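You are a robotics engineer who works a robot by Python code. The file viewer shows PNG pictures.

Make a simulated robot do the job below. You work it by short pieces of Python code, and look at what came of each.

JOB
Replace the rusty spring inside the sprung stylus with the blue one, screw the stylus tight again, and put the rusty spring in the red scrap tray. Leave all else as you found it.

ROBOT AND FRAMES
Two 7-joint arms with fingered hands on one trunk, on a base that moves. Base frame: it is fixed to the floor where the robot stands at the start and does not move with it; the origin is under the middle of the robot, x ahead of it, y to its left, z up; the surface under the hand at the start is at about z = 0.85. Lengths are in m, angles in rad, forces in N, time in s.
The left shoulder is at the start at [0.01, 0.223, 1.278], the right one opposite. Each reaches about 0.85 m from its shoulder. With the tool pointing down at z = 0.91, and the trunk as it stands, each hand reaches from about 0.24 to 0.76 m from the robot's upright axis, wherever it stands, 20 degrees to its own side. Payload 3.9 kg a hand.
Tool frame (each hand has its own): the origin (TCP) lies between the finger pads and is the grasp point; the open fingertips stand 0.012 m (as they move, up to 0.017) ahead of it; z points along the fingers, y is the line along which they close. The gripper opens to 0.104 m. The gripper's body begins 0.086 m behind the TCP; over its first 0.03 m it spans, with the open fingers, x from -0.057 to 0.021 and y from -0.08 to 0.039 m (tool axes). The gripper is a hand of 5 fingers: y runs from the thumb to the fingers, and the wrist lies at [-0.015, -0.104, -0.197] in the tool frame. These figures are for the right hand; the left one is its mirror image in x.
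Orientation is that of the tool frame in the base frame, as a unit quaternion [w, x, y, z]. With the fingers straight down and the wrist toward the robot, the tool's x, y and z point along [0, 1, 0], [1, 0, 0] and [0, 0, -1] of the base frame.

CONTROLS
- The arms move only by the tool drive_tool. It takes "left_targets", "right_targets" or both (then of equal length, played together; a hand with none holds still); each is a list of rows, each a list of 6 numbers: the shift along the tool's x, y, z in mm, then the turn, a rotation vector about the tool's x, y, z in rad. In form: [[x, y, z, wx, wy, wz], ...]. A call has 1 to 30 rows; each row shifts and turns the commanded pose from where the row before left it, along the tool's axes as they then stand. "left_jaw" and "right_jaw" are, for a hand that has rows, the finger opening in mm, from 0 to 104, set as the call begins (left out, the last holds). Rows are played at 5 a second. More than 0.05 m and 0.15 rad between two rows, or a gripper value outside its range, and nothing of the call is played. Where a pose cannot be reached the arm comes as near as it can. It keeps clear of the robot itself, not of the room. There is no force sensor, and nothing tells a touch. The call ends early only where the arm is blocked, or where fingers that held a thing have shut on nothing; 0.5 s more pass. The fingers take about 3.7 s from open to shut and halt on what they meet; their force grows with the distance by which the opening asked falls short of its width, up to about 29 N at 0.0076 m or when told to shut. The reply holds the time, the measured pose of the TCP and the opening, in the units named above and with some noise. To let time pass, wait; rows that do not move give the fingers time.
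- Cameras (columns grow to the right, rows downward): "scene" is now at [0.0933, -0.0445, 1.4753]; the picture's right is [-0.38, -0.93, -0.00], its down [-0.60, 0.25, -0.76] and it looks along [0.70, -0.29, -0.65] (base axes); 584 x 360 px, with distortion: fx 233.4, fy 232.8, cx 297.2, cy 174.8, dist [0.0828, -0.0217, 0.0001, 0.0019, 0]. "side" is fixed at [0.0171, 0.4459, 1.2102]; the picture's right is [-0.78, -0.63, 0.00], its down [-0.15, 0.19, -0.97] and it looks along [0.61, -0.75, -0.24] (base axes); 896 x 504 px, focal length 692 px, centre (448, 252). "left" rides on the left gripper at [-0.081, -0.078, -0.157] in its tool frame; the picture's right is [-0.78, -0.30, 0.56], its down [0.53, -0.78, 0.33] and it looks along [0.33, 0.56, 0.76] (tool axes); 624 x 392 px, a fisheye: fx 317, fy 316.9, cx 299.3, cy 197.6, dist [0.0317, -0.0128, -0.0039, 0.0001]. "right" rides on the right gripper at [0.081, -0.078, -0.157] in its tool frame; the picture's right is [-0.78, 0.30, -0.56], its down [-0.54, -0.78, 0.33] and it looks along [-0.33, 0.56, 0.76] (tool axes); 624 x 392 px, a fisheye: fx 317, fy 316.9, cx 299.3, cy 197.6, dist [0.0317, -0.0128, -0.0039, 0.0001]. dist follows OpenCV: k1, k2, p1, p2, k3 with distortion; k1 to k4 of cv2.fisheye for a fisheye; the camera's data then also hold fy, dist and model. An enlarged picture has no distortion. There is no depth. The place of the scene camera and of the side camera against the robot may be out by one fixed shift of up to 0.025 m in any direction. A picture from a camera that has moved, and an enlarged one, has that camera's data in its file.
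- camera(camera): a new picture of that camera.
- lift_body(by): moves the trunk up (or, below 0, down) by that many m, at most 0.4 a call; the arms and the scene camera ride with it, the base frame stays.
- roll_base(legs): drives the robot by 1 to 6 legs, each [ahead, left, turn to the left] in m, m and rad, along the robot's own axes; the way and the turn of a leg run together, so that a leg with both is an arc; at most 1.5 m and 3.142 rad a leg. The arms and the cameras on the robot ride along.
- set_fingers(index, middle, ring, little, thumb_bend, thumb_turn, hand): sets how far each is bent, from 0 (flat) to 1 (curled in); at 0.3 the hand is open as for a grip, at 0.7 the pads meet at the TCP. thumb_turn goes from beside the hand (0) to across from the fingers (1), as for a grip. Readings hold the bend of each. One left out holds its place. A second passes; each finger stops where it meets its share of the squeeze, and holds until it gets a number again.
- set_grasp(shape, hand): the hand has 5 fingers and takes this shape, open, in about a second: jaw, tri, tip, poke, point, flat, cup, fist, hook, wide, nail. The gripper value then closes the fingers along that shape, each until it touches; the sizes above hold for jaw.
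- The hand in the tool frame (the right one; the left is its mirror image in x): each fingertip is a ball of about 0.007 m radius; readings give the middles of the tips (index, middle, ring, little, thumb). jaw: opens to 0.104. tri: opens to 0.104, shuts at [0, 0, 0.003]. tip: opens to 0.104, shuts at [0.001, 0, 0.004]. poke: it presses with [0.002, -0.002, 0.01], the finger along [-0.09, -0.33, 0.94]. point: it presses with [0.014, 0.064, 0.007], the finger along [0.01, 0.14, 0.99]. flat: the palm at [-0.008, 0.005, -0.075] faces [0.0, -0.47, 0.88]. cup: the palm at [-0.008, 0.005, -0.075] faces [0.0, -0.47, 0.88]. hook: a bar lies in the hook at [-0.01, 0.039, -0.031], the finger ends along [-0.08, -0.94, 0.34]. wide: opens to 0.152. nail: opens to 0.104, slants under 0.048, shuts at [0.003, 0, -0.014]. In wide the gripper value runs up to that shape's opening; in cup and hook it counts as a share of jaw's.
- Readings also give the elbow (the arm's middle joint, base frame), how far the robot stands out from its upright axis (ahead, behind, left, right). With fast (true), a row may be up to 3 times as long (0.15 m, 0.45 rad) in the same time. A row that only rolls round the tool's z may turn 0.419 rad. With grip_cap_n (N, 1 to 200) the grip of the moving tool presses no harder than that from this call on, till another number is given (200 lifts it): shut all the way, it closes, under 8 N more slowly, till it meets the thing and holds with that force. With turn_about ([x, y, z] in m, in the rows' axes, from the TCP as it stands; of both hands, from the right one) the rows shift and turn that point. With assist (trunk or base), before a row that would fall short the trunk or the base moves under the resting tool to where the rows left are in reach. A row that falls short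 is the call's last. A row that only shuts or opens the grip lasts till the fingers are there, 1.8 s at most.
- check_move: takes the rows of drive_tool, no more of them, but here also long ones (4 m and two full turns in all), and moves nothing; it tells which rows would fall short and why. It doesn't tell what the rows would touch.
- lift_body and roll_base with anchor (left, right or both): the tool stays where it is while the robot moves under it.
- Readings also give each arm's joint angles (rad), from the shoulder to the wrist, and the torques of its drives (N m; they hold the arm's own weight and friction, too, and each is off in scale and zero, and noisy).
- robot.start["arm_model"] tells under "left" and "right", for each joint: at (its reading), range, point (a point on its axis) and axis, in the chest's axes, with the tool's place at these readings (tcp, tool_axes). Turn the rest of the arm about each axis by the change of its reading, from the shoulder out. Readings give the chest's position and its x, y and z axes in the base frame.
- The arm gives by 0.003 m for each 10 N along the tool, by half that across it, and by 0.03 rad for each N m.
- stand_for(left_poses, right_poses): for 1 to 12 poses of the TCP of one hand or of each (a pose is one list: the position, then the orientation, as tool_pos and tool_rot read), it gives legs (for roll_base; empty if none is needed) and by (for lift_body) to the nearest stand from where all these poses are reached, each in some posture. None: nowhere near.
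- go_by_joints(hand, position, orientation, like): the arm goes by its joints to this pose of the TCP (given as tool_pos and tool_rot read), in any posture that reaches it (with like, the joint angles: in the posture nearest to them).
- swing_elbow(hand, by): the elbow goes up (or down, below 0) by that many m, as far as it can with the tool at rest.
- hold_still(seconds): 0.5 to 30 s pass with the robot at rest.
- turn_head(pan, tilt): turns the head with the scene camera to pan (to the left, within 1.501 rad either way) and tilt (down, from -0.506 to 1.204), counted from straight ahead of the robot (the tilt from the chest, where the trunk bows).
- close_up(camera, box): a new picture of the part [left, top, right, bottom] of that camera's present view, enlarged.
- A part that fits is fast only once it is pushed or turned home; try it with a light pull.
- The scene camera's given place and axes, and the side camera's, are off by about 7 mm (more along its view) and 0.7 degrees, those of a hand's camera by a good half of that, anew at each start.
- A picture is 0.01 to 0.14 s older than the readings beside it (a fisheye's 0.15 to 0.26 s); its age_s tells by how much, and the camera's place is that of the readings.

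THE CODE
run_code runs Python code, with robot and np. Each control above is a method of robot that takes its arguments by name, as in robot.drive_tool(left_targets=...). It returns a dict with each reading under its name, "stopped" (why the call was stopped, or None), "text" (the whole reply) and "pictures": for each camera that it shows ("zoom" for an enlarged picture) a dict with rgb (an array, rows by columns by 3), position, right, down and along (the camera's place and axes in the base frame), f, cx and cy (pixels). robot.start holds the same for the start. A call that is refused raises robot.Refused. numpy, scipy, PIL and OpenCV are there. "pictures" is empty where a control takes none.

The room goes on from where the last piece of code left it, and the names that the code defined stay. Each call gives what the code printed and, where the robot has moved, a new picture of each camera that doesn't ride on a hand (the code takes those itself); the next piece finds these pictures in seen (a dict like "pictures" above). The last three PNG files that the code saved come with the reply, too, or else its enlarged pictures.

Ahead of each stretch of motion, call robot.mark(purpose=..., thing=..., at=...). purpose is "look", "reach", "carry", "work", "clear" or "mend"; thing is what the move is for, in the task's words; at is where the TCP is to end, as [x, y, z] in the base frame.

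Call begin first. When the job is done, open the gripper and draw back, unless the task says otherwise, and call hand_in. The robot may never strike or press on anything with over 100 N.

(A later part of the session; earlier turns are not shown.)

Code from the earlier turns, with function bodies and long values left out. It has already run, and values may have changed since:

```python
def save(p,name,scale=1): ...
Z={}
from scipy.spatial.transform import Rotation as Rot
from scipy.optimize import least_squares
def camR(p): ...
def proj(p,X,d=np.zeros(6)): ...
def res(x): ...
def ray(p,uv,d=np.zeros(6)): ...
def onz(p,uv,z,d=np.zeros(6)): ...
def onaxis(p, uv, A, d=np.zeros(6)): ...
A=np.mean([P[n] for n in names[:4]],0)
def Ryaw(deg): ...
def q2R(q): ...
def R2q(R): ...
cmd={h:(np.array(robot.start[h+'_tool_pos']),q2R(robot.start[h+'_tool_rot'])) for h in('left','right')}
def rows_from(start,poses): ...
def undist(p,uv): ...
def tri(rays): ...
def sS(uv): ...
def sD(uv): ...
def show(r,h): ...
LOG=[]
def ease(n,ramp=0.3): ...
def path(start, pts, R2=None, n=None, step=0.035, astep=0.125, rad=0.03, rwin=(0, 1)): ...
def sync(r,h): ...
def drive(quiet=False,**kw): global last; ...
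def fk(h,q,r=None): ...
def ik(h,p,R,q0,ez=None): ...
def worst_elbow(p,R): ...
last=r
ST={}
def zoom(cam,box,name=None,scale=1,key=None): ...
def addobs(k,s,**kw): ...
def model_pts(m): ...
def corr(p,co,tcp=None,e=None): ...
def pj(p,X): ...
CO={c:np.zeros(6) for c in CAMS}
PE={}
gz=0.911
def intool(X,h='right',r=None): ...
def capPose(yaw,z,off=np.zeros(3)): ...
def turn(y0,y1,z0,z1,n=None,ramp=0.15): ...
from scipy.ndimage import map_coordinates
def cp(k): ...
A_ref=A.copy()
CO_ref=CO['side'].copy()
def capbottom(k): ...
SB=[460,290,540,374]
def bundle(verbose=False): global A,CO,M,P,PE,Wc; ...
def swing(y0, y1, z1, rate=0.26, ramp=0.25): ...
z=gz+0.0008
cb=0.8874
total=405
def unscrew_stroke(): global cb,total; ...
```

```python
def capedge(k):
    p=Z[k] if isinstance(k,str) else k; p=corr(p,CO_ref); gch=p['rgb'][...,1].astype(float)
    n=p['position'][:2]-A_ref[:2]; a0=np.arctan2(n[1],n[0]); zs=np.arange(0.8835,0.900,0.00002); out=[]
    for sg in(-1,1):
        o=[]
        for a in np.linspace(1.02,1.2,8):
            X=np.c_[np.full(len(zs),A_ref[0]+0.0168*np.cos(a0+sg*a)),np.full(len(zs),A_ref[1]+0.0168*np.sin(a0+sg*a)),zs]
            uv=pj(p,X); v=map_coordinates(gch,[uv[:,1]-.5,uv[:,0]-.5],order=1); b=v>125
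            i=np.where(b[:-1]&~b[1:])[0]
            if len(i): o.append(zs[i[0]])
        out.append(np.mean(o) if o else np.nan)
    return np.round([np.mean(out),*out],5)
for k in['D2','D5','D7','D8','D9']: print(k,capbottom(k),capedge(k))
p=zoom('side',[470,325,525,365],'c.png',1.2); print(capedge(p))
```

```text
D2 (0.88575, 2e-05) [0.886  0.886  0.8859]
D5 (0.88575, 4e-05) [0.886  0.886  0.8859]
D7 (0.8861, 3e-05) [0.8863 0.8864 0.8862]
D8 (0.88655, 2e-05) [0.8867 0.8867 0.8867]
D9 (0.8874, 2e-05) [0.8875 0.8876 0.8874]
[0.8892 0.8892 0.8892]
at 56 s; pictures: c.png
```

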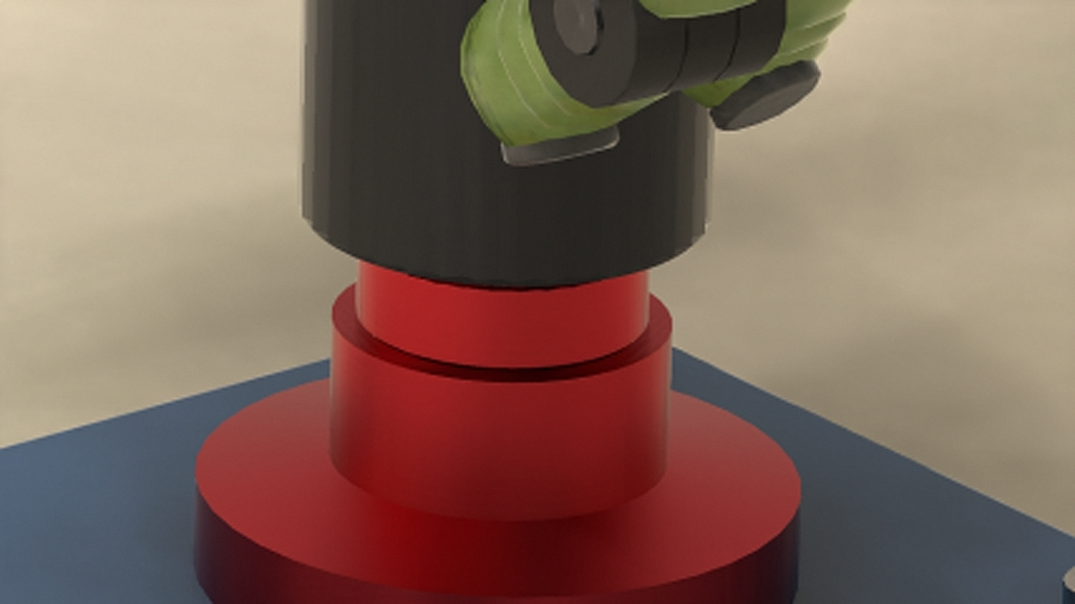

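```python
cb=0.8891
def unscrew_stroke():
    global cb,total
    z=gz+(cb-0.88575)
    robot.mark(purpose='work',thing='cap of the sprung stylus (regrip and unscrew)',at=[float(A[0]),float(A[1]),z+0.002])
    drive(right=[capPose(160,z)],right_jaw=50,quiet=True)
    drive(right=swing(160,-45,z),quiet=True)
    drive(right=[cmd['right']],right_jaw=0,quiet=True)
    c0=capedge(zoom('side',SB))
    r=drive(right=turn(-45,160,z,z+0.0024))
    c1=capedge(zoom('side',SB,'c.png',1.2)); total+=205
    print(total,c0,c1,'expected',0.88585+total/360*0.0015); cb=c1[0]-0.00012
unscrew_stroke()
```

```text
right t 69.4 stop None pos [ 0.4786 -0.2212  0.9153] err mm [-1.8  0.3 -1.4] rot err [ 0.0044  0.0007 -0.008 ] w 0.0236
  tips [[11.0, 19.3, 4.2], [-9.3, 19.3, 5.3], [-0.6, -20.8, 1.9]] elbow [0.3032, -0.3382, 1.1915]
  q [1.281, 0.422, -1.545, 0.81, 1.881, -1.799, -2.391] tau [29.73, 0.13, 7.35, -0.76, 0.11, 0.74, -0.07] chest [-0.029, -0.0013, 1.2773]
1020 [0.8893 0.8894 0.8893] [0.8901 0.8901 0.8901] expected 0.8901
at 69 s; pictures: scene, side, c.png
```

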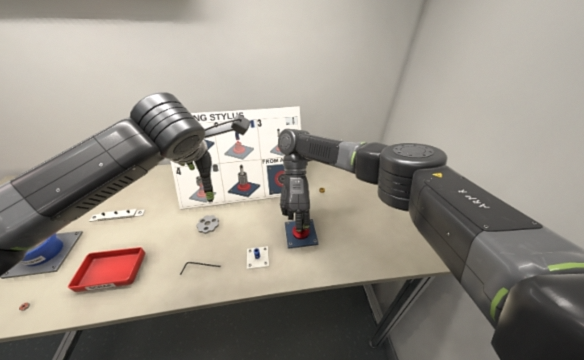

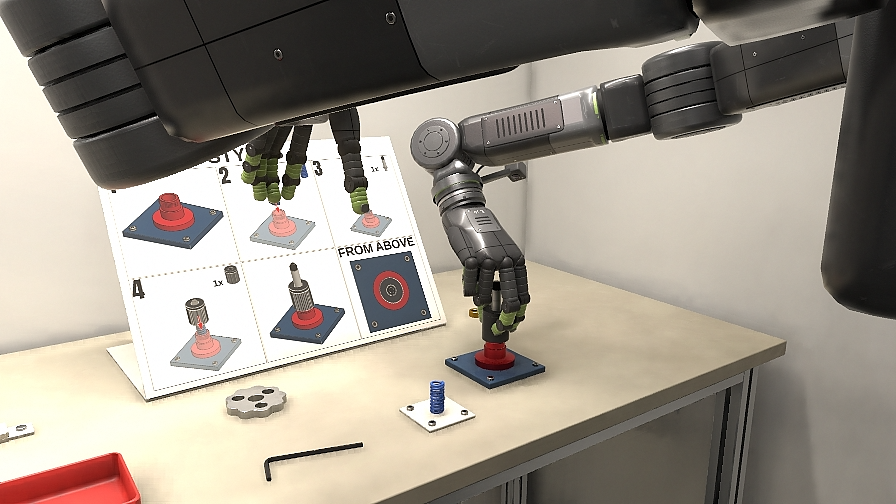

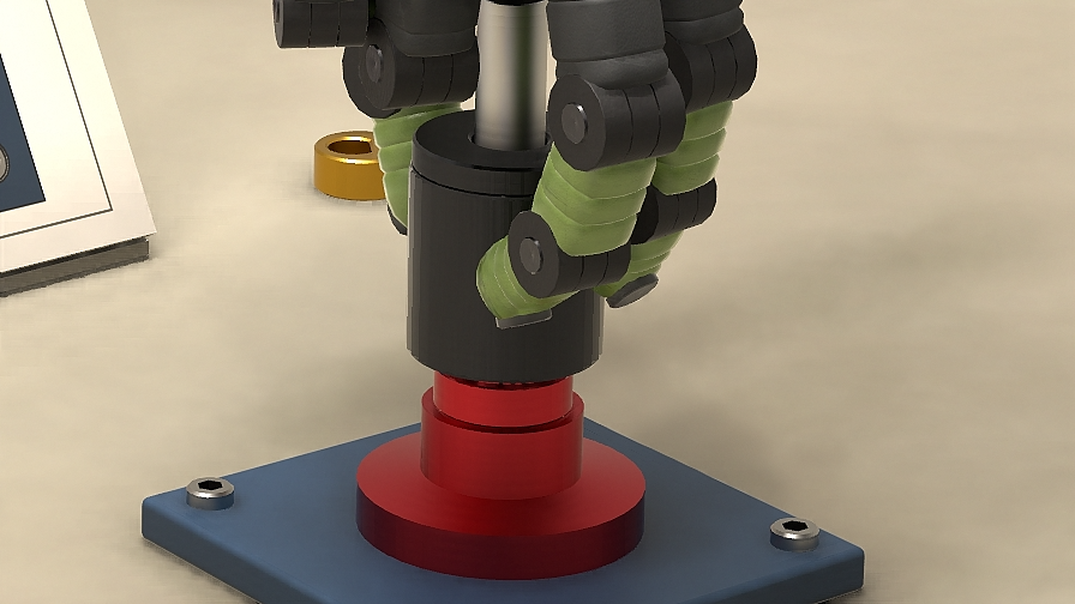

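```python
unscrew_stroke()
```

```text
right t 82.8 stop None pos [ 0.4793 -0.223   0.917 ] err mm [-1.1 -1.5 -0.6] rot err [ 0.0061  0.0018 -0.0019] w 0.0242
  tips [[10.8, 18.8, 3.4], [-8.4, 19.4, 4.2], [0.6, -21.4, 2.9]] elbow [0.3051, -0.3397, 1.1906]
  q [1.283, 0.422, -1.538, 0.81, 1.874, -1.81, -2.393] tau [27.5, -1.06, 6.94, -0.77, 0.43, 1.05, -0.17] chest [-0.0283, -0.0026, 1.2767]
1225 [0.8902 0.8902 0.8901] [0.891  0.891  0.8909] expected 0.8909541666666667
at 83 s; pictures: scene, side, c.png
```

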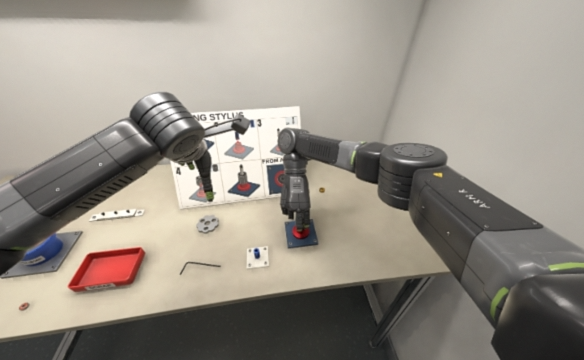

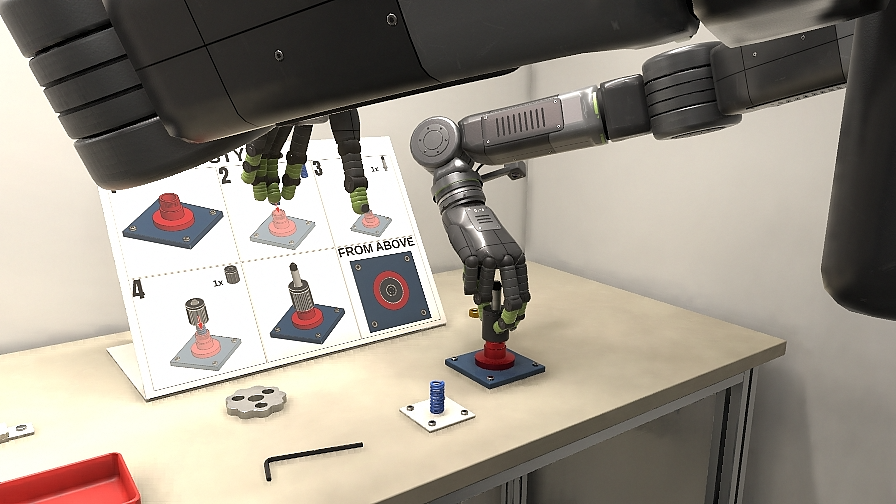

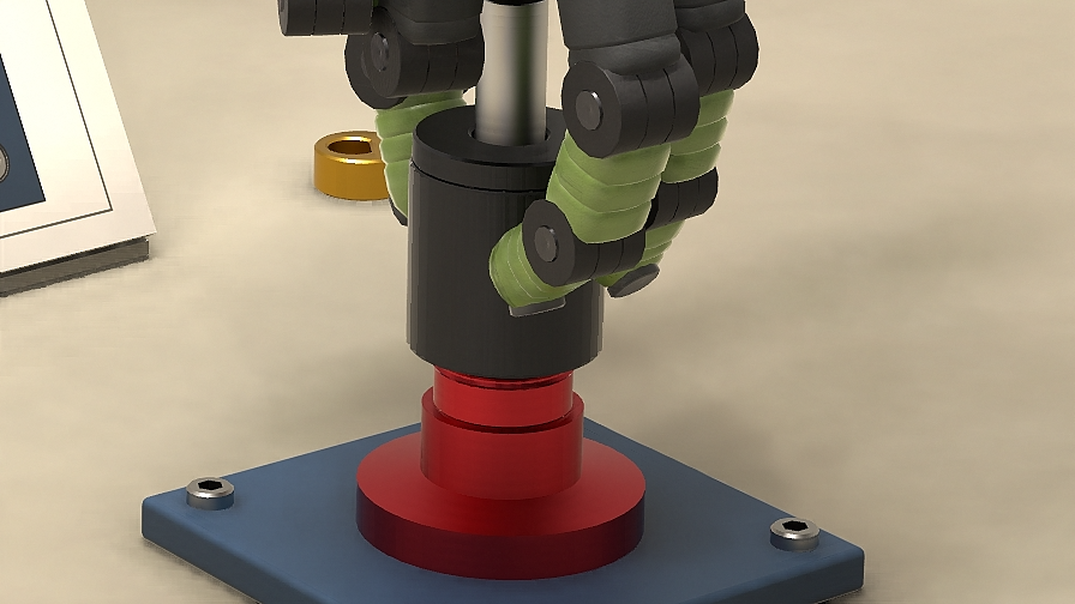

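```python
for i in range(3):
    unscrew_stroke()
    if not abs(cb+0.00012-(0.88585+total/360*0.0015))<0.00025: break
```

```text
right t 95.8 stop None pos [ 0.4797 -0.223   0.9169] err mm [-0.7 -1.5 -1.6] rot err [-0.0018  0.0061 -0.0019] w 0.0242
  tips [[9.4, 19.2, 3.0], [-8.7, 19.9, 3.6], [-1.2, -20.6, 3.0]] elbow [0.3063, -0.3403, 1.1957]
  q [1.29, 0.417, -1.557, 0.803, 1.89, -1.806, -2.393] tau [29.82, -2.06, 8.62, -1.11, 0.51, 1.5, -0.16] chest [-0.0287, -0.0017, 1.2768]
1430 [0.8911 0.8911 0.891 ] [0.8918 0.8919 0.8918] expected 0.8918083333333333
right t 109.1 stop None pos [ 0.4792 -0.2222  0.918 ] err mm [-1.2 -0.7 -1.3] rot err [-0.0002  0.0072  0.0009] w 0.0253
  tips [[9.8, 19.4, 4.2], [-8.6, 20.1, 3.7], [-1.6, -21.0, 1.5]] elbow [0.3052, -0.3339, 1.1948]
  q [1.297, 0.417, -1.567, 0.803, 1.901, -1.806, -2.396] tau [29.27, -0.38, 7.87, -1.28, 0.32, 1.72, -0.16] chest [-0.0271, -0.0016, 1.2762]
1635 [0.8919 0.892  0.8919] [0.8934 0.8924 0.8944] expected 0.8926625
at 109 s; pictures: scene, side, c.png
```

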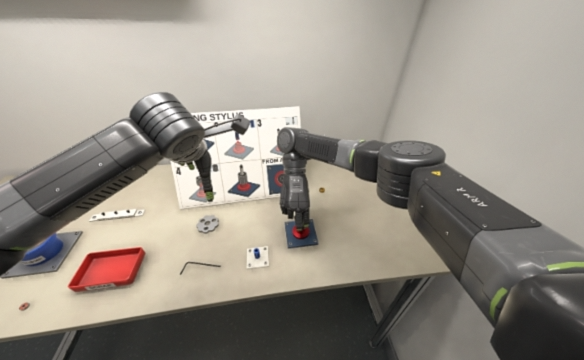

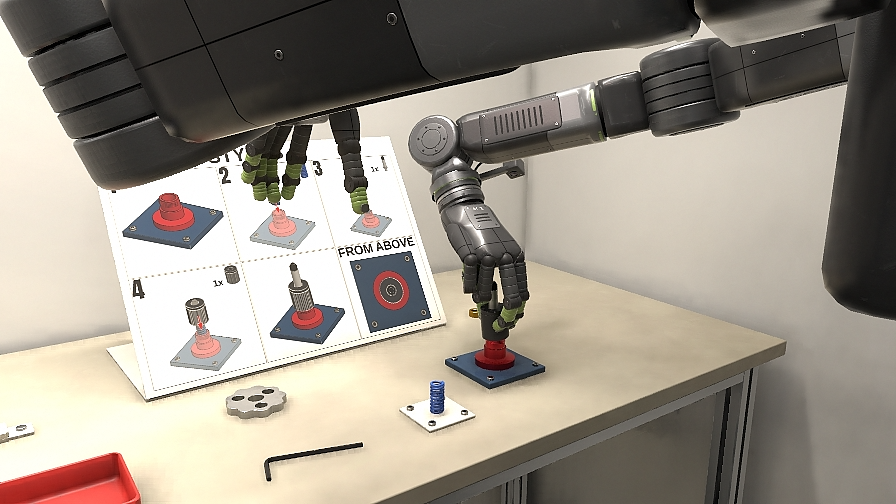

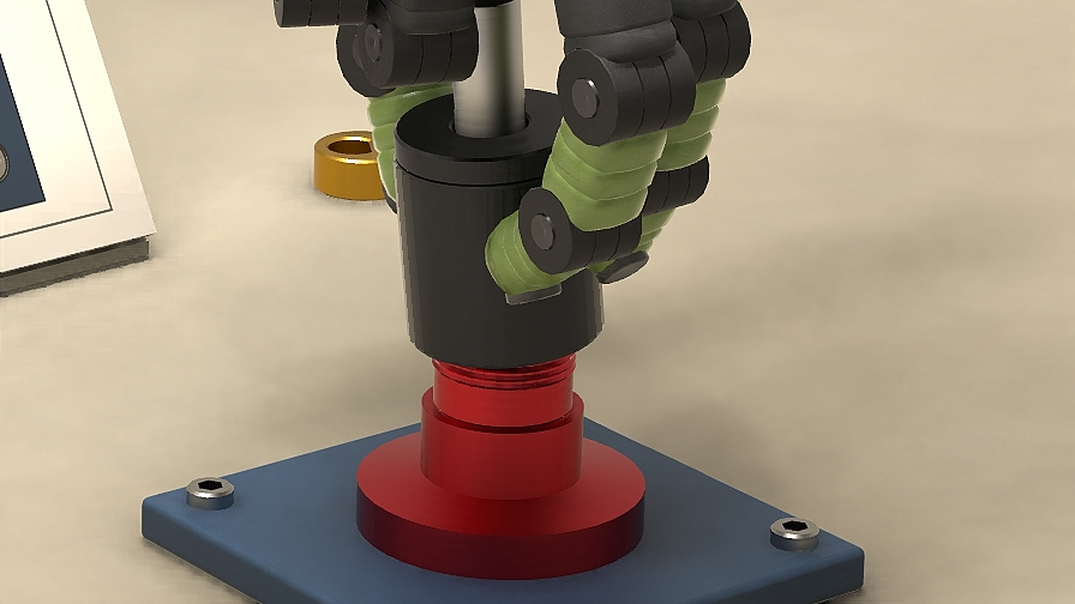

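```python
zoom('side',[455,270,545,365],'a.png',1.5,'D10')
zoom('right',[190,180,380,350],'b.png',2,'R9')
zoom('left',[560,195,623,275],'c.png',1.6,'L2')
for l in LOG[-14:]: print(l[0]['clock'],l[0]['right_width'],l[0]['right_joint torques'])
```

```text
63.2 0.0265 [18.59, 2.35, 7.83, 0.78, -0.62, -0.38, 0.08]
69.4 0.0236 [29.73, 0.13, 7.35, -0.76, 0.11, 0.74, -0.07]
70.1 0.0276 [26.04, 1.6, 6.08, -0.65, 0.32, -0.03, 0.06]
74.3 0.0502 [19.28, 3.0, 7.86, 0.17, -0.82, -0.54, 0.06]
76.4 0.0255 [19.06, 4.18, 7.4, 0.06, -0.98, -0.54, 0.12]
82.8 0.0242 [27.5, -1.06, 6.94, -0.77, 0.43, 1.05, -0.17]
83.4 0.0282 [24.98, 0.8, 6.17, -1.24, 0.14, 0.11, -0.02]
87.5 0.0504 [18.2, 3.19, 7.48, 0.08, -0.83, -0.53, 0.14]
89.5 0.026 [19.03, 3.66, 7.95, 0.82, -0.72, -0.52, 0.11]
95.8 0.0242 [29.82, -2.06, 8.62, -1.11, 0.51, 1.5, -0.16]
96.4 0.0284 [26.26, 0.79, 6.5, -0.89, 0.19, 0.08, 0.09]
100.6 0.0499 [17.82, 3.99, 7.96, 0.74, -0.8, -0.52, 0.14]
102.5 0.0255 [19.25, 3.2, 7.53, 0.04, -0.82, -0.47, 0.05]
109.1 0.0253 [29.27, -0.38, 7.87, -1.28, 0.32, 1.72, -0.16]
at 109 s; pictures: a.png, b.png, c.png
```

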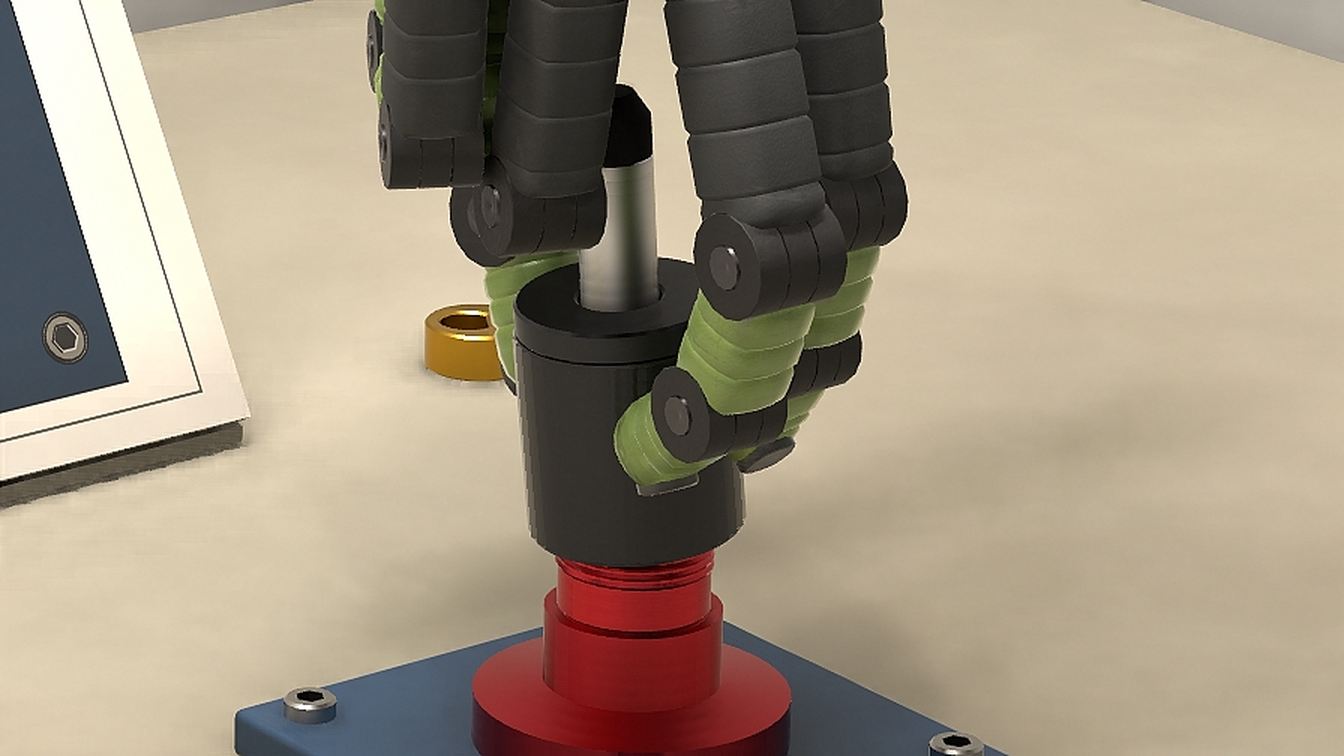

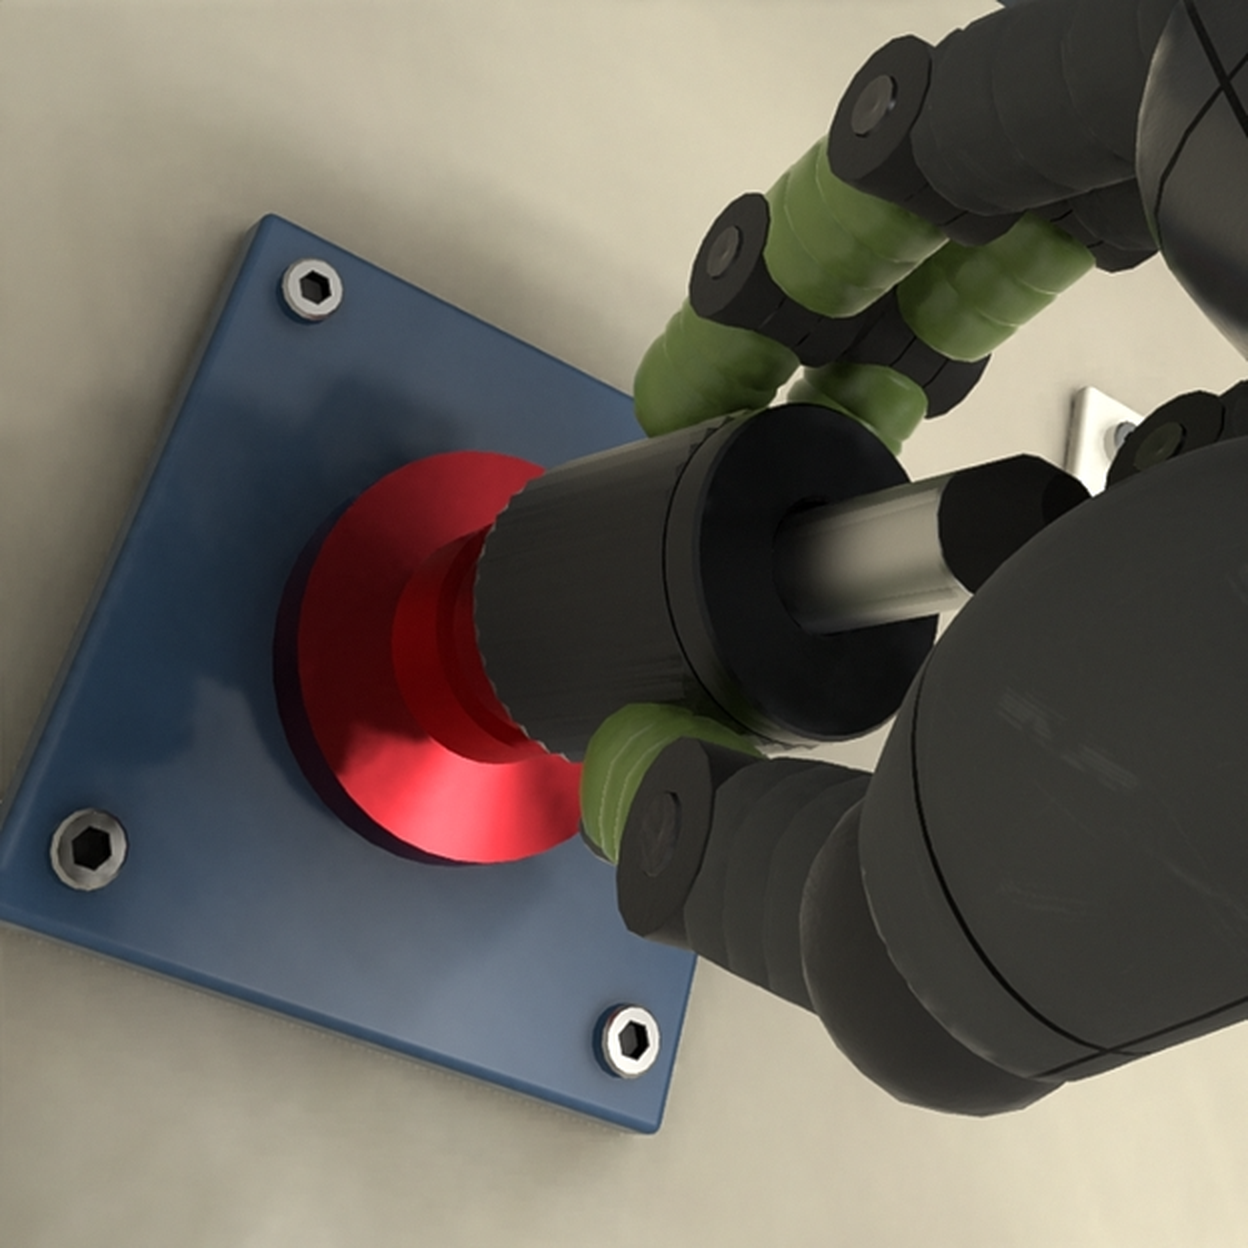

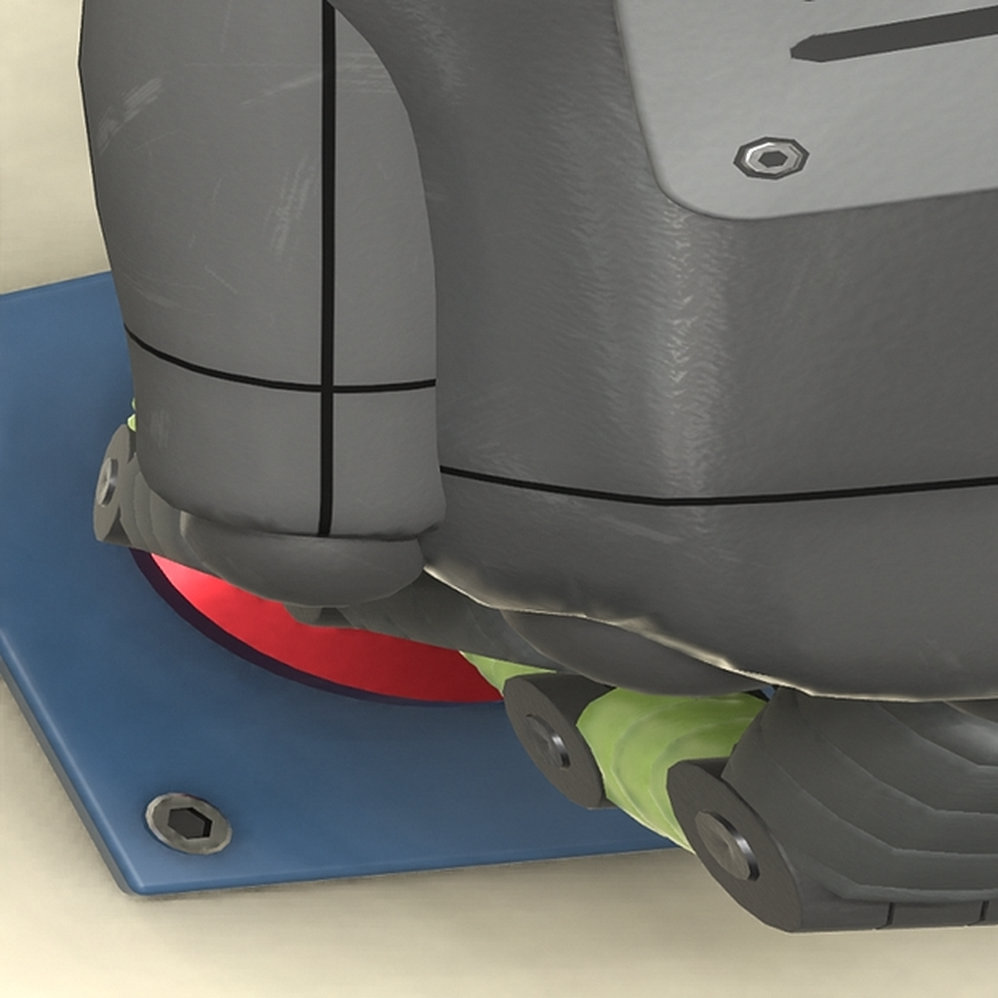

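```python
for l,c in LOG[1:]:
    print(l['clock'],l['right_width'],np.round((np.array(l['right_tool_pos'])-c['right'][0])*1000,1),l['robot x, y, heading'])
def wrench(h,r,r0):
    f=fk(h,r[h+'_joint angles'],r); J=np.c_[np.cross(f[3],f[0]-f[2]),f[3]]
    dt=np.array(r[h+'_joint torques'])-np.array(r0[h+'_joint torques']); w=1/np.array([.7,.7,.4,.4,.12,.12,.06])
    Aa=np.vstack([J*w[:,None],np.diag([.01]*3+[1/.15]*3)]); return np.round(np.linalg.lstsq(Aa,np.r_[dt*w,np.zeros(6)],rcond=None)[0],2)
free160=[l for l,c in LOG if l['clock']==17.9][0]
for l,c in LOG:
    if l['right_joint angles'][6]<-2.3: print(l['clock'],wrench('right',l,free160))
def cpe(k):
    p=Z[k]; c=p['cam']; t=ST[k]['clock']
    if (c,t) in PE and c!='scene': return corr(p,CO[c],np.array(ST[k][c+'_tool_pos']),PE[(c,t)])
    return corr(p,CO[c])
def fitcyl(feats,x0,pr=True,prior=None):
    # feats: (key,scale,kind,h,r,pts); x=(bottom centre, tilt x, tilt y)
    F=[(kind,h,r,[ray(cpe(k),np.array(uv)/s) for uv in pts]) for k,s,kind,h,r,pts in feats]
    def res(x):
        a=np.array([x[3],x[4],1.]); a/=np.linalg.norm(a); o=[]
        for kind,h,r,rs in F:
            for c,v in rs:
                if kind=='s': n=np.cross(v,a); o.append(abs((x[:3]-c)@n)/np.linalg.norm(n)-r)
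                else:
                    C=x[:3]+a*h; X=c+v*((C-c)@a)/(v@a); d=X-C; rr=np.linalg.norm(d); t=np.cross(a,d/rr); n=np.cross(v,t); n/=np.linalg.norm(n); o.append((rr-r)*abs(n@d/rr))
        return np.array(o)*1000
    s=least_squares(res,x0,x_scale=[.001]*3+[.03]*2,loss='soft_l1',f_scale=0.3)
    if pr: print('fit',s.x[:3],'tilt deg',np.degrees(s.x[3:]).round(1),'res',res(s.x).round(1))
    return s.x
addobs('R9',2,B2=(315,288),B3=(92,848),B4=(634,1040)); bundle()
for n,uv in dict(tip=(667,40),blackL=(634,94),blackR=(699,94),capTL=(574,248),capTR=(751,252),knL=(571,274),knR=(753,277),capBL=(568,436),capBR=(748,440)).items():
    print(n,onaxis(cpe('D2'),np.array(uv)/1.5,A))
x=fitcyl([('D2',1.5,'s',0,.0169,[(570.5,300),(568.5,420),(752,300),(749,420)]),('D2',1.5,'c',0,.0168,[(660,469),(600,460),(720,461)]),('D2',1.5,'c',.0334,.0164,[(660,300)]),('D2',1.5,'c',.0374,.0164,[(660,279),(610,225),(720,228)]),
 ('R2',2,'c',.0374,.0164,[(610,558),(600,816),(492,690),(690,603),(700,762)]),('R2',2,'c',0,.0168,[(388,725),(410,800),(410,655)])],[.48,-.2227,.886,0,0])
xc=fitcyl([('D10',1.5,'s',0,.0169,[(515,350),(521,440),(529,530),(743,480),(746,515)]),('D10',1.5,'c',0,.0168,[(540,547),(560,557),(640,568),(700,556),(735,538)]),('D10',1.5,'c',.0334,.0164,[(520,340),(560,357),(630,365),(670,363)]),('D10',1.5,'c',.0374,.0164,[(516,300),(535,277),(560,266),(680,260)]),
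 ('R9',2,'s',0,.0169,[(560,464),(640,441),(700,424)]),('R9',2,'c',0,.0168,[(473,610),(480,555),(520,490),(490,680),(535,738)]),('R9',2,'c',.0334,.0164,[(665,580),(680,490),(680,660),(720,710)]),('R9',2,'c',.0374,.0164,[(800,404),(860,422),(895,460),(830,741),(880,725)])],[.48,-.2227,.893,0,0])
```

```text
7.9 0.0515 [-1.   1.3  0.1] [0.0005, 0.0022, 0.004]
9.8 0.0242 [-0.7 -0.8 -1.6] [0.0005, 0.0022, 0.004]
12.7 0.0214 [ 2.   0.5 -0.4] [0.0005, 0.0022, 0.004]
16.2 0.0206 [-0.3  2.9 -1. ] [0.0005, 0.0022, 0.004]
17.9 0.0505 [-0.1  0.1 -0.3] [0.0005, 0.0022, 0.004]
22.1 0.0505 [ 0.7 -1.7 -0.2] [0.0005, 0.0022, 0.004]
24.0 0.0258 [ 1.1 -1.3 -0.3] [0.0005, 0.0022, 0.004]
30.4 0.0239 [-1.  -0.2 -2.4] [0.0005, 0.0022, 0.004]
31.0 0.0275 [-0.7  1.  -0.1] [0.0005, 0.0022, 0.004]
35.4 0.0495 [ 0.8 -0.1 -0.5] [0.0005, 0.0022, 0.004]
37.1 0.0256 [ 0.7  0.  -1. ] [0.0005, 0.0022, 0.004]
43.5 0.0235 [ 0.4 -0.4 -1.6] [0.0005, 0.0022, 0.004]
44.1 0.0269 [ 1.1  0.9 -0.6] [0.0005, 0.0022, 0.004]
48.2 0.0507 [ 0.8  0.6 -1.7] [0.0005, 0.0022, 0.004]
50.1 0.0262 [ 0.7  1.  -1.5] [0.0005, 0.0022, 0.004]
56.5 0.0247 [-0.1 -1.6 -2.4] [0.0005, 0.0022, 0.004]
57.1 0.0291 [ 1.6 -1.  -0.8] [0.0005, 0.0022, 0.004]
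61.5 0.0499 [-0.3  0.4 -0.9] [0.0005, 0.0022, 0.004]
63.2 0.0265 [-0.6  0.2 -1.1] [0.0005, 0.0022, 0.004]
69.4 0.0236 [-1.8  0.3 -1.4] [0.0005, 0.0022, 0.004]
70.1 0.0276 [ 1.  0. -1.] [0.0005, 0.0022, 0.004]
74.3 0.0502 [1.3 0.6 0.3] [0.0005, 0.0022, 0.004]
76.4 0.0255 [1.6 1.3 0. ] [0.0005, 0.0022, 0.004]
82.8 0.0242 [-1.1 -1.5 -0.6] [0.0005, 0.0022, 0.004]
83.4 0.0282 [ 1.2 -0.4  0. ] [0.0005, 0.0022, 0.004]
87.5 0.0504 [3.6 0.1 0.6] [0.0005, 0.0022, 0.004]
89.5 0.026 [ 2.   0.4 -0.6] [0.0005, 0.0022, 0.004]
95.8 0.0242 [-0.7 -1.5 -1.6] [0.0005, 0.0022, 0.004]
96.4 0.0284 [1.5 1.  0.8] [0.0006, 0.0022, 0.004]
100.6 0.0499 [2.9 1.4 0.1] [0.0005, 0.0022, 0.004]
102.5 0.0255 [ 2.8  1.5 -0. ] [0.0005, 0.0022, 0.004]
109.1 0.0253 [-1.2 -0.7 -1.3] [0.0005, 0.0022, 0.004]
16.2 [ 0.4  -4.98  4.31 -0.09 -0.03  0.07]
17.9 [0. 0. 0. 0. 0. 0.]
30.4 [ 6.47  0.61  3.2  -0.09 -0.01 -0.01]
31.0 [ 2.87  1.73 -0.53 -0.14  0.01 -0.07]
43.5 [ 7.81  3.12  3.1  -0.16 -0.02 -0.01]
44.1 [ 4.04  2.07 -0.57 -0.14 -0.02 -0.01]
56.5 [ 7.89  3.65  3.48 -0.17 -0.   -0.01]
57.1 [ 2.92  1.94  1.1  -0.16 -0.03 -0.1 ]
69.4 [ 9.23  2.51  2.42 -0.22 -0.04 -0.  ]
70.1 [ 3.65  1.62 -0.53 -0.11 -0.04 -0.08]
82.8 [ 8.36  4.39 -1.27 -0.15 -0.01 -0.01]
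83.4 [ 4.27  1.46 -2.11 -0.09 -0.01 -0.03]
95.8 [11.99  5.41  1.88 -0.21  0.01 -0.07]
96.4 [ 4.7   1.75 -0.16 -0.18 -0.02 -0.08]
109.1 [12.24  4.41 -0.1  -0.14 -0.01 -0.12]
{('right', 16.2): [-0.6, -0.4, 0.0, -0.8, 1.4, -6.3], ('right', 17.9): [0.4, -1.1, -0.4, -0.5, -0.5, 1.4], ('right', 30.4): [0.4, 0.8, 0.5, 0.3, -0.3, -1.7], ('right', 109.1): [-0.3, -0.2, -1.1, 0.1, -0.2, 2.9]}
cost 75.1 M [ 0.4798 -0.2225  0.8605 -0.2554  0.0359  0.4548 -0.0815  0.8566 -0.2568  0.021   0.9635  0.455  -0.0816  0.8871] sd [0.0002 0.0002 0.0006]
tip [-0.0001  0.9639]
blackL [-0.0059  0.9533]
blackR [0.006  0.9537]
capTL [-0.0164  0.9229]
capTR [0.0165 0.9233]
knL [-0.0169  0.9178]
knR [0.0171 0.9184]
capBL [-0.0168  0.8855]
capBR [0.0171 0.886 ]
fit [ 0.4795 -0.2226  0.8861] tilt deg [0.2 0.2] res [ 0.1  0.1 -0.1 -0.  -0.1 -0.  -0.3  0.4  0.3 -0.1  0.1  0.  -0.1 -0.8 -0.2  0.1 -0.   0.4 -0.3]
fit [ 0.4797 -0.2228  0.8936] tilt deg [2.5 5.6] res [-0.2  0.  -0.1 -0.   0.1 -0.1 -0.1  0.2  0.1  0.2  0.  -0.2  0.5  1.1 -0.2  0.4  0.5  0.4  0.  -0.1 -0.1 -0.  -0.1 -0.2 -0.2 -0.3 -0.  -0.5  0.7  0.4 -0.2
  0.1 -0.2  0.  -0. ]
at 109 s; pictures: none, as the robot has not moved
```

```python
def shiftcmd(h,d): cmd[h]=(cmd[h][0]+np.array(d),cmd[h][1])
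shiftcmd('right',[0.0028,0.0012,0])
robot.mark(purpose='work',thing='cap of the sprung stylus (ease it off the thread)',at=[0.479,-0.2232,0.92])
r=drive(right=path(cmd['right'],[[0.479,-0.2232,0.9198]],n=3)); print(wrench('right',r,free160))
zoom('side',[455,270,545,365],'a.png',1.5,'D11')
zoom('right',[190,180,380,350],'b.png',2,'R10')
```

```text
right t 110.0 stop None pos [ 0.4789 -0.2225  0.9208] err mm [-0.1  0.7  1. ] rot err [ 0.      0.     -0.0019] w 0.0252
  tips [[9.3, 18.3, 4.2], [-8.6, 20.5, 3.6], [-1.8, -22.1, 1.7]] elbow [0.3066, -0.3429, 1.1991]
  q [1.311, 0.44, -1.6, 0.843, 1.927, -1.782, -2.382] tau [26.15, 1.81, 6.49, -0.68, 0.47, -0.39, 0.11] chest [-0.0271, -0.0017, 1.2766]
[ 2.57  1.39  1.2  -0.09 -0.03 -0.1 ]
at 110 s; pictures: scene, side, a.png, b.png
```

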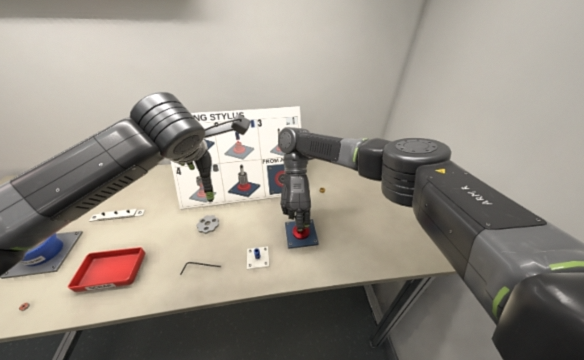

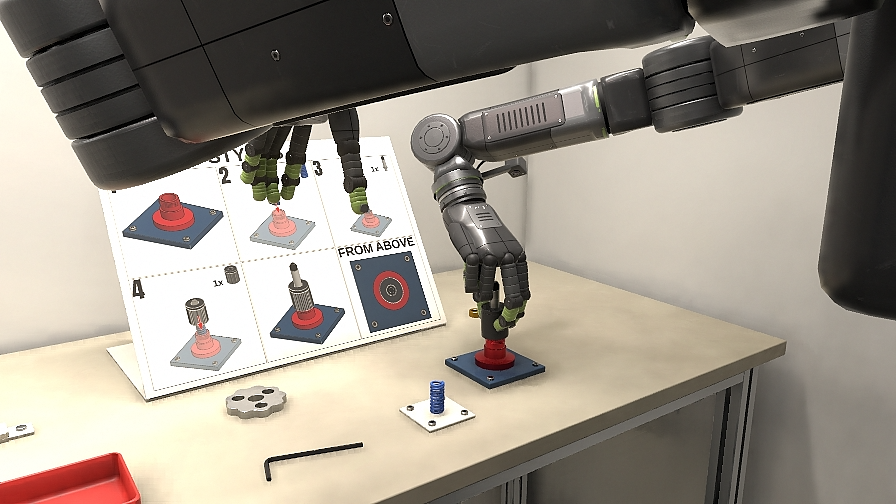

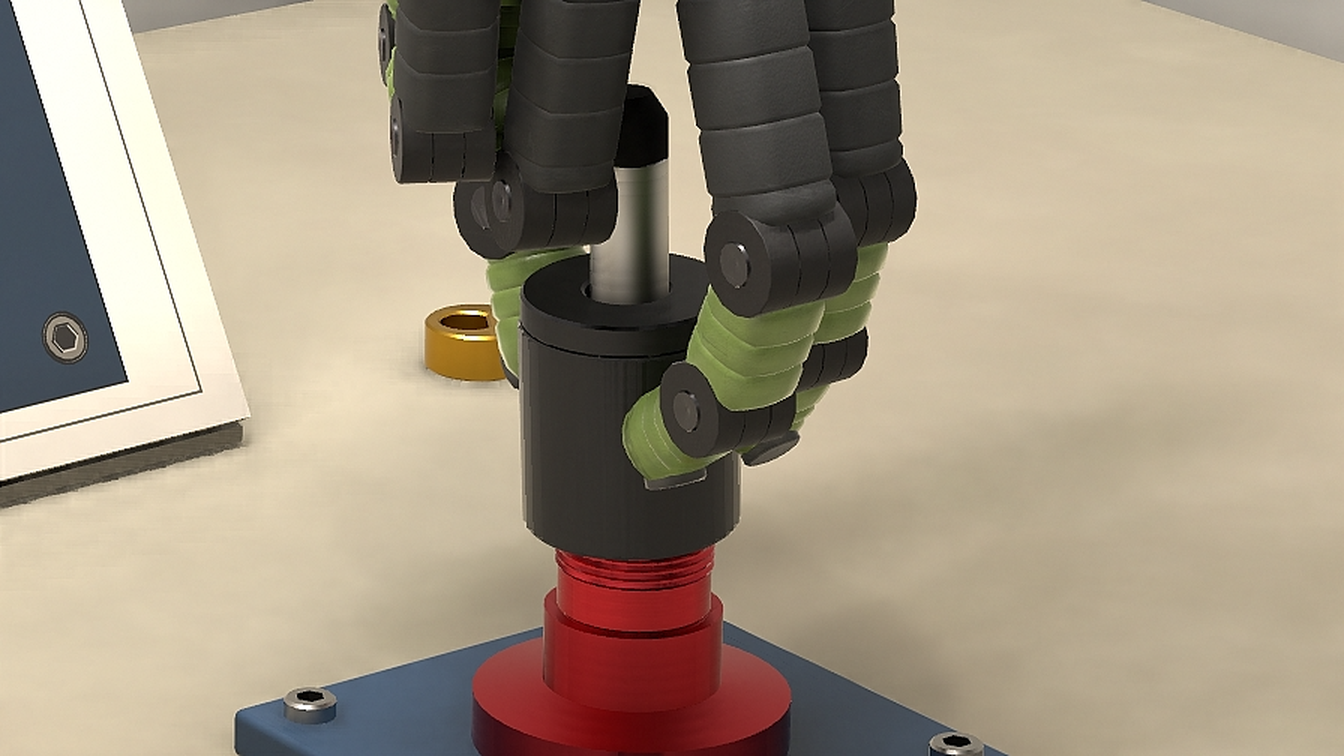

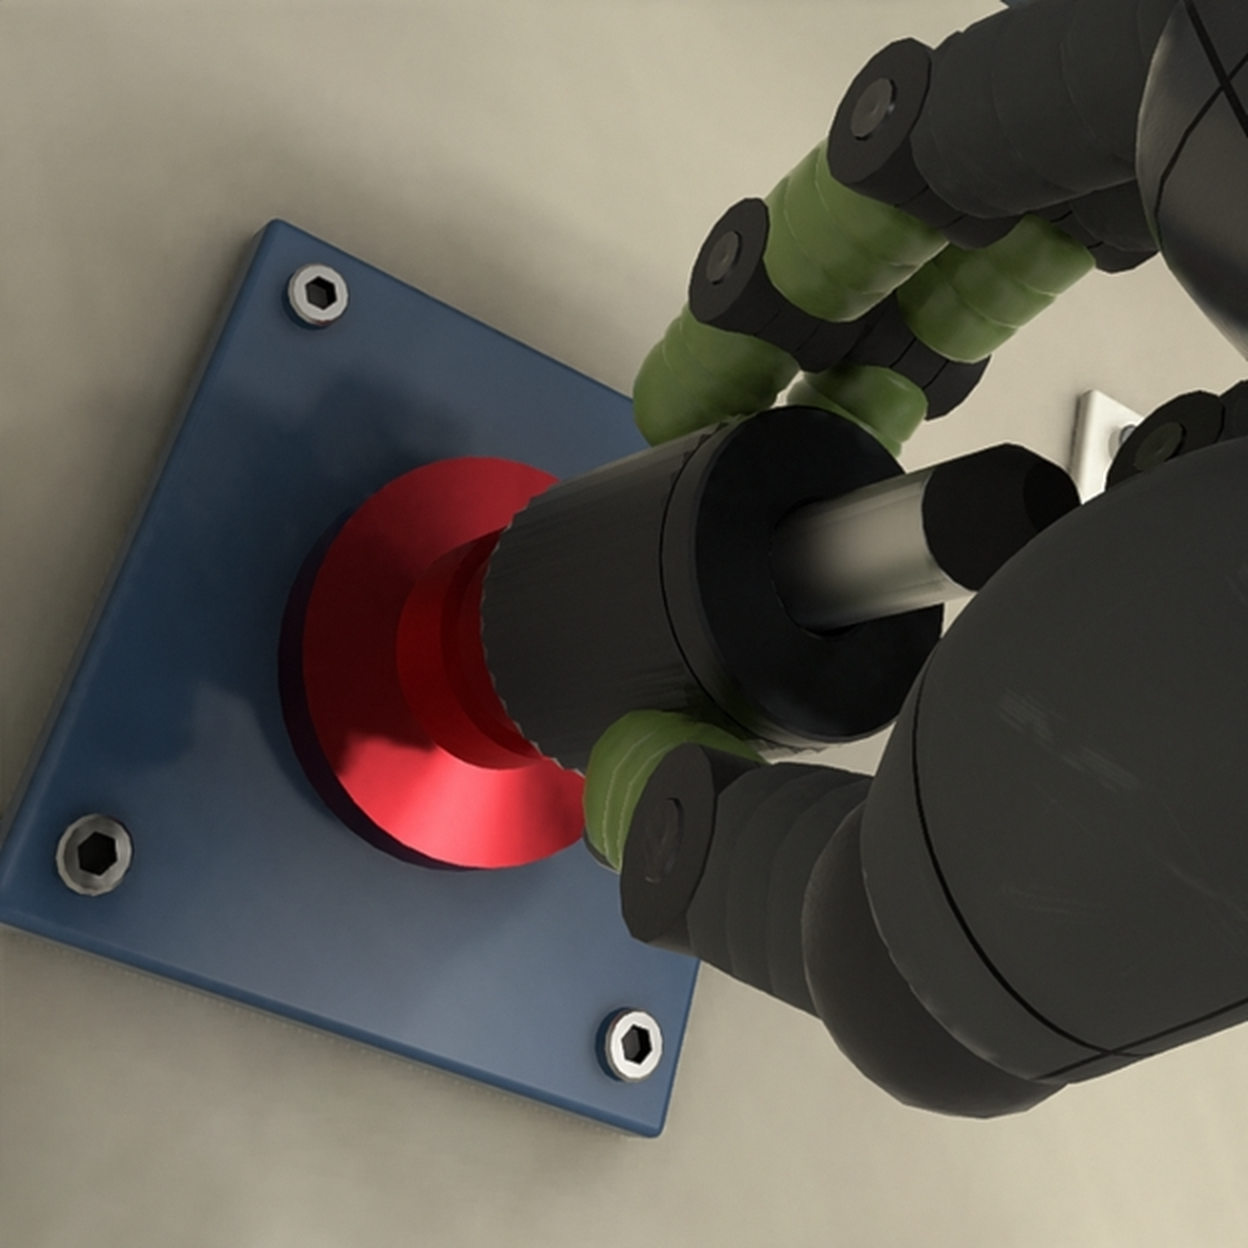

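```python
from scipy.ndimage import gaussian_filter
def snap(k,uv,rad=2.5):
    p=Z[k]
    if 'gm' not in p:
        im=np.sqrt(p['rgb'].astype(float)); gx=np.stack([gaussian_filter(im[...,i],0.8,order=(0,1)) for i in range(3)],-1); gy=np.stack([gaussian_filter(im[...,i],0.8,order=(1,0)) for i in range(3)],-1)
        p['gm']=np.sqrt((gx**2+gy**2).sum(-1)); p['st']=[gaussian_filter(v.sum(-1),2) for v in(gx*gx,gx*gy,gy*gy)]
    u,v=uv; a,b,c=[m[int(v),int(u)] for m in p['st']]; th=0.5*np.arctan2(2*b,a-c); d=np.array([np.cos(th),np.sin(th)])
    ts=np.linspace(-rad,rad,51); val=map_coordinates(p['gm'],[v+ts*d[1]-.5,u+ts*d[0]-.5],order=1); w=np.maximum(val-0.7*val.max(),0)
    return np.array(uv)+d*(ts@w/w.sum())
def snapped(feats): return [(k,1,kind,h,r,[snap(k,np.array(uv)/s) for uv in pts]) for k,s,kind,h,r,pts in feats]
addobs('R10',2,B2=(321,293),B3=(97,853),B4=(637,1044)); bundle()
xc=fitcyl(snapped([('D11',1.5,'s',0,.0169,[(520,390),(521,440),(523,505),(741,480),(741,510)]),('D11',1.5,'c',0,.0168,[(535,537),(550,546),(640,560),(700,551),(730,536)]),('D11',1.5,'c',.0372,.0164,[(523,290),(540,270),(565,259),(690,257)]),
 ('R10',2,'s',0,.0169,[(580,474),(640,452),(700,430)]),('R10',2,'c',0,.0168,[(481,620),(486,570),(520,510),(497,690),(540,750)]),('R10',2,'c',.0372,.0164,[(800,406),(860,423),(895,458),(840,741),(880,729)])]),[.48,-.2227,.893,0,0])
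xp=fitcyl(snapped([('D11',1.5,'s',0,.006,[(590,262),(590,280),(669,175),(669,220),(669,270)]),('D11',1.5,'c',0,.006,[(630,168)]),('R10',2,'s',0,.006,[(830,500),(915,474),(870,618),(955,597)]),('R10',2,'c',0,.006,[(922,510),(940,570)])]),[.48,-.2227,.9535,0,0])
```

```text
{('right', 17.9): [0.5, -1.0, -0.4, -0.4, -0.5, 1.2], ('right', 30.4): [0.5, 0.8, 0.5, 0.3, -0.3, -2.0], ('right', 109.1): [-0.3, -0.1, -1.0, 0.1, -0.2, 2.5], ('right', 110.0): [-0.2, -0.2, -0.3, -0.1, -0.3, 2.9]}
cost 78.2 M [ 0.4798 -0.2225  0.8606 -0.2559  0.0359  0.4548 -0.0815  0.8567 -0.2569  0.021   0.9636  0.455  -0.0815  0.8871] sd [0.0002 0.0002 0.0006]
fit [ 0.481  -0.2228  0.8947] tilt deg [-0.5  4.3] res [-0.  -0.2 -0.4  0.1  0.1 -0.   0.1  0.4  0.4  0.  -0.3  0.2  0.2  0.3 -0.3 -0.2 -0.  -0.  -0.1 -0.2  0.  -0.3 -0.1 -0.1 -0.1  0.1 -0.1]
fit [ 0.4807 -0.2197  0.9536] tilt deg [0.2 1.7] res [-0.  -0.  -0.1 -0.   0.1 -0.  -0.2  0.  -0.1 -0.1  0.   0. ]
at 110 s; pictures: none, as the robot has not moved
```

```python
def truepose(h,r=None):
    r=r or last; p=np.array(r[h+'_tool_pos']); R=q2R(r[h+'_tool_rot']); e=PE.get((h,r['clock']),np.zeros(6))
    return p+e[:3],Rot.from_rotvec(e[3:]).as_matrix()@R
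def held(h,x):
    # object point and axis in the commanded tool frame
    p,R=cmd[h]; a=np.array([x[3],x[4],1.]); a/=np.linalg.norm(a); return R.T@(x[:3]-p),R.T@a
def pose_for(H,pt,yaw):
    R=Ryaw(yaw); a=R@H[1]; w=np.cross(a,[0,0,1]); R=Rot.from_rotvec(w/max(1e-9,np.linalg.norm(w))*np.arcsin(np.linalg.norm(w))).as_matrix()@R
    return np.array(pt)-R@H[0],R
print(truepose('right')[0]-cmd['right'][0])
Hc=held('right',xc); print(Hc)
p1,R1=pose_for(Hc,[A[0]+0.0002,A[1]+0.0005,0.900],160); p2,_=pose_for(Hc,[A[0]+0.0002,A[1]+0.0005,0.922],160)
ps=path(cmd['right'],[p1],R1,n=3)+path((p1,R1),[p2],n=5)
capspot=np.array([0.445,-0.34,0.8497])
p3,_=pose_for(Hc,[A[0],A[1],0.985],160); p4,R4=pose_for(Hc,capspot,160)
print(robot.check_move(right_targets=rows_from(cmd['right'],ps+[(p3,R1),(p4+[0,0,.12],R4),(p4,R4)]))['text'],worst_elbow(p3,R1),worst_elbow(p4+[0,0,.12],R4),worst_elbow(p4,R4))
robot.mark(purpose='carry',thing='cap of the sprung stylus',at=[float(v) for v in p4])
r=drive(right=ps); print(wrench('right',r,free160))
zoom('side',[450,260,550,365],'a.png',1.5,'D12')
zoom('right',[170,180,380,350],'b.png',2,'R11')
```

```text
[-0.0003  0.0005  0.0007]
(array([-0.001 , -0.0017,  0.0251]), array([-0.0678,  0.034 , -0.9971]))
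every row is in reach
right fingertips at the last pose, as now bent (base frame): [[0.423, -0.344, 0.872], [0.427, -0.326, 0.873], [0.456, -0.325, 0.942], [0.461, -0.314, 0.948], [0.464, -0.347, 0.873]] -0.2787385243692284 -0.3576144612540141 -0.3208844998746777
right t 112.0 stop None pos [ 0.4788 -0.2231  0.9479] err mm [0.5 1.1 0.9] rot err [ 0.0037  0.0003 -0.0008] w 0.0252
  tips [[8.9, 17.3, 4.0], [-9.4, 17.4, 3.1], [0.4, -23.4, 2.9]] elbow [0.3034, -0.359, 1.2078]
  q [1.33, 0.485, -1.545, 0.883, 1.967, -1.829, -2.396] tau [24.89, 2.41, 6.6, -0.85, 0.48, -0.99, 0.15] chest [-0.0271, -0.0017, 1.2765]
[ 0.28  0.19  1.84 -0.04 -0.01 -0.08]
at 112 s; pictures: scene, side, a.png, b.png
```

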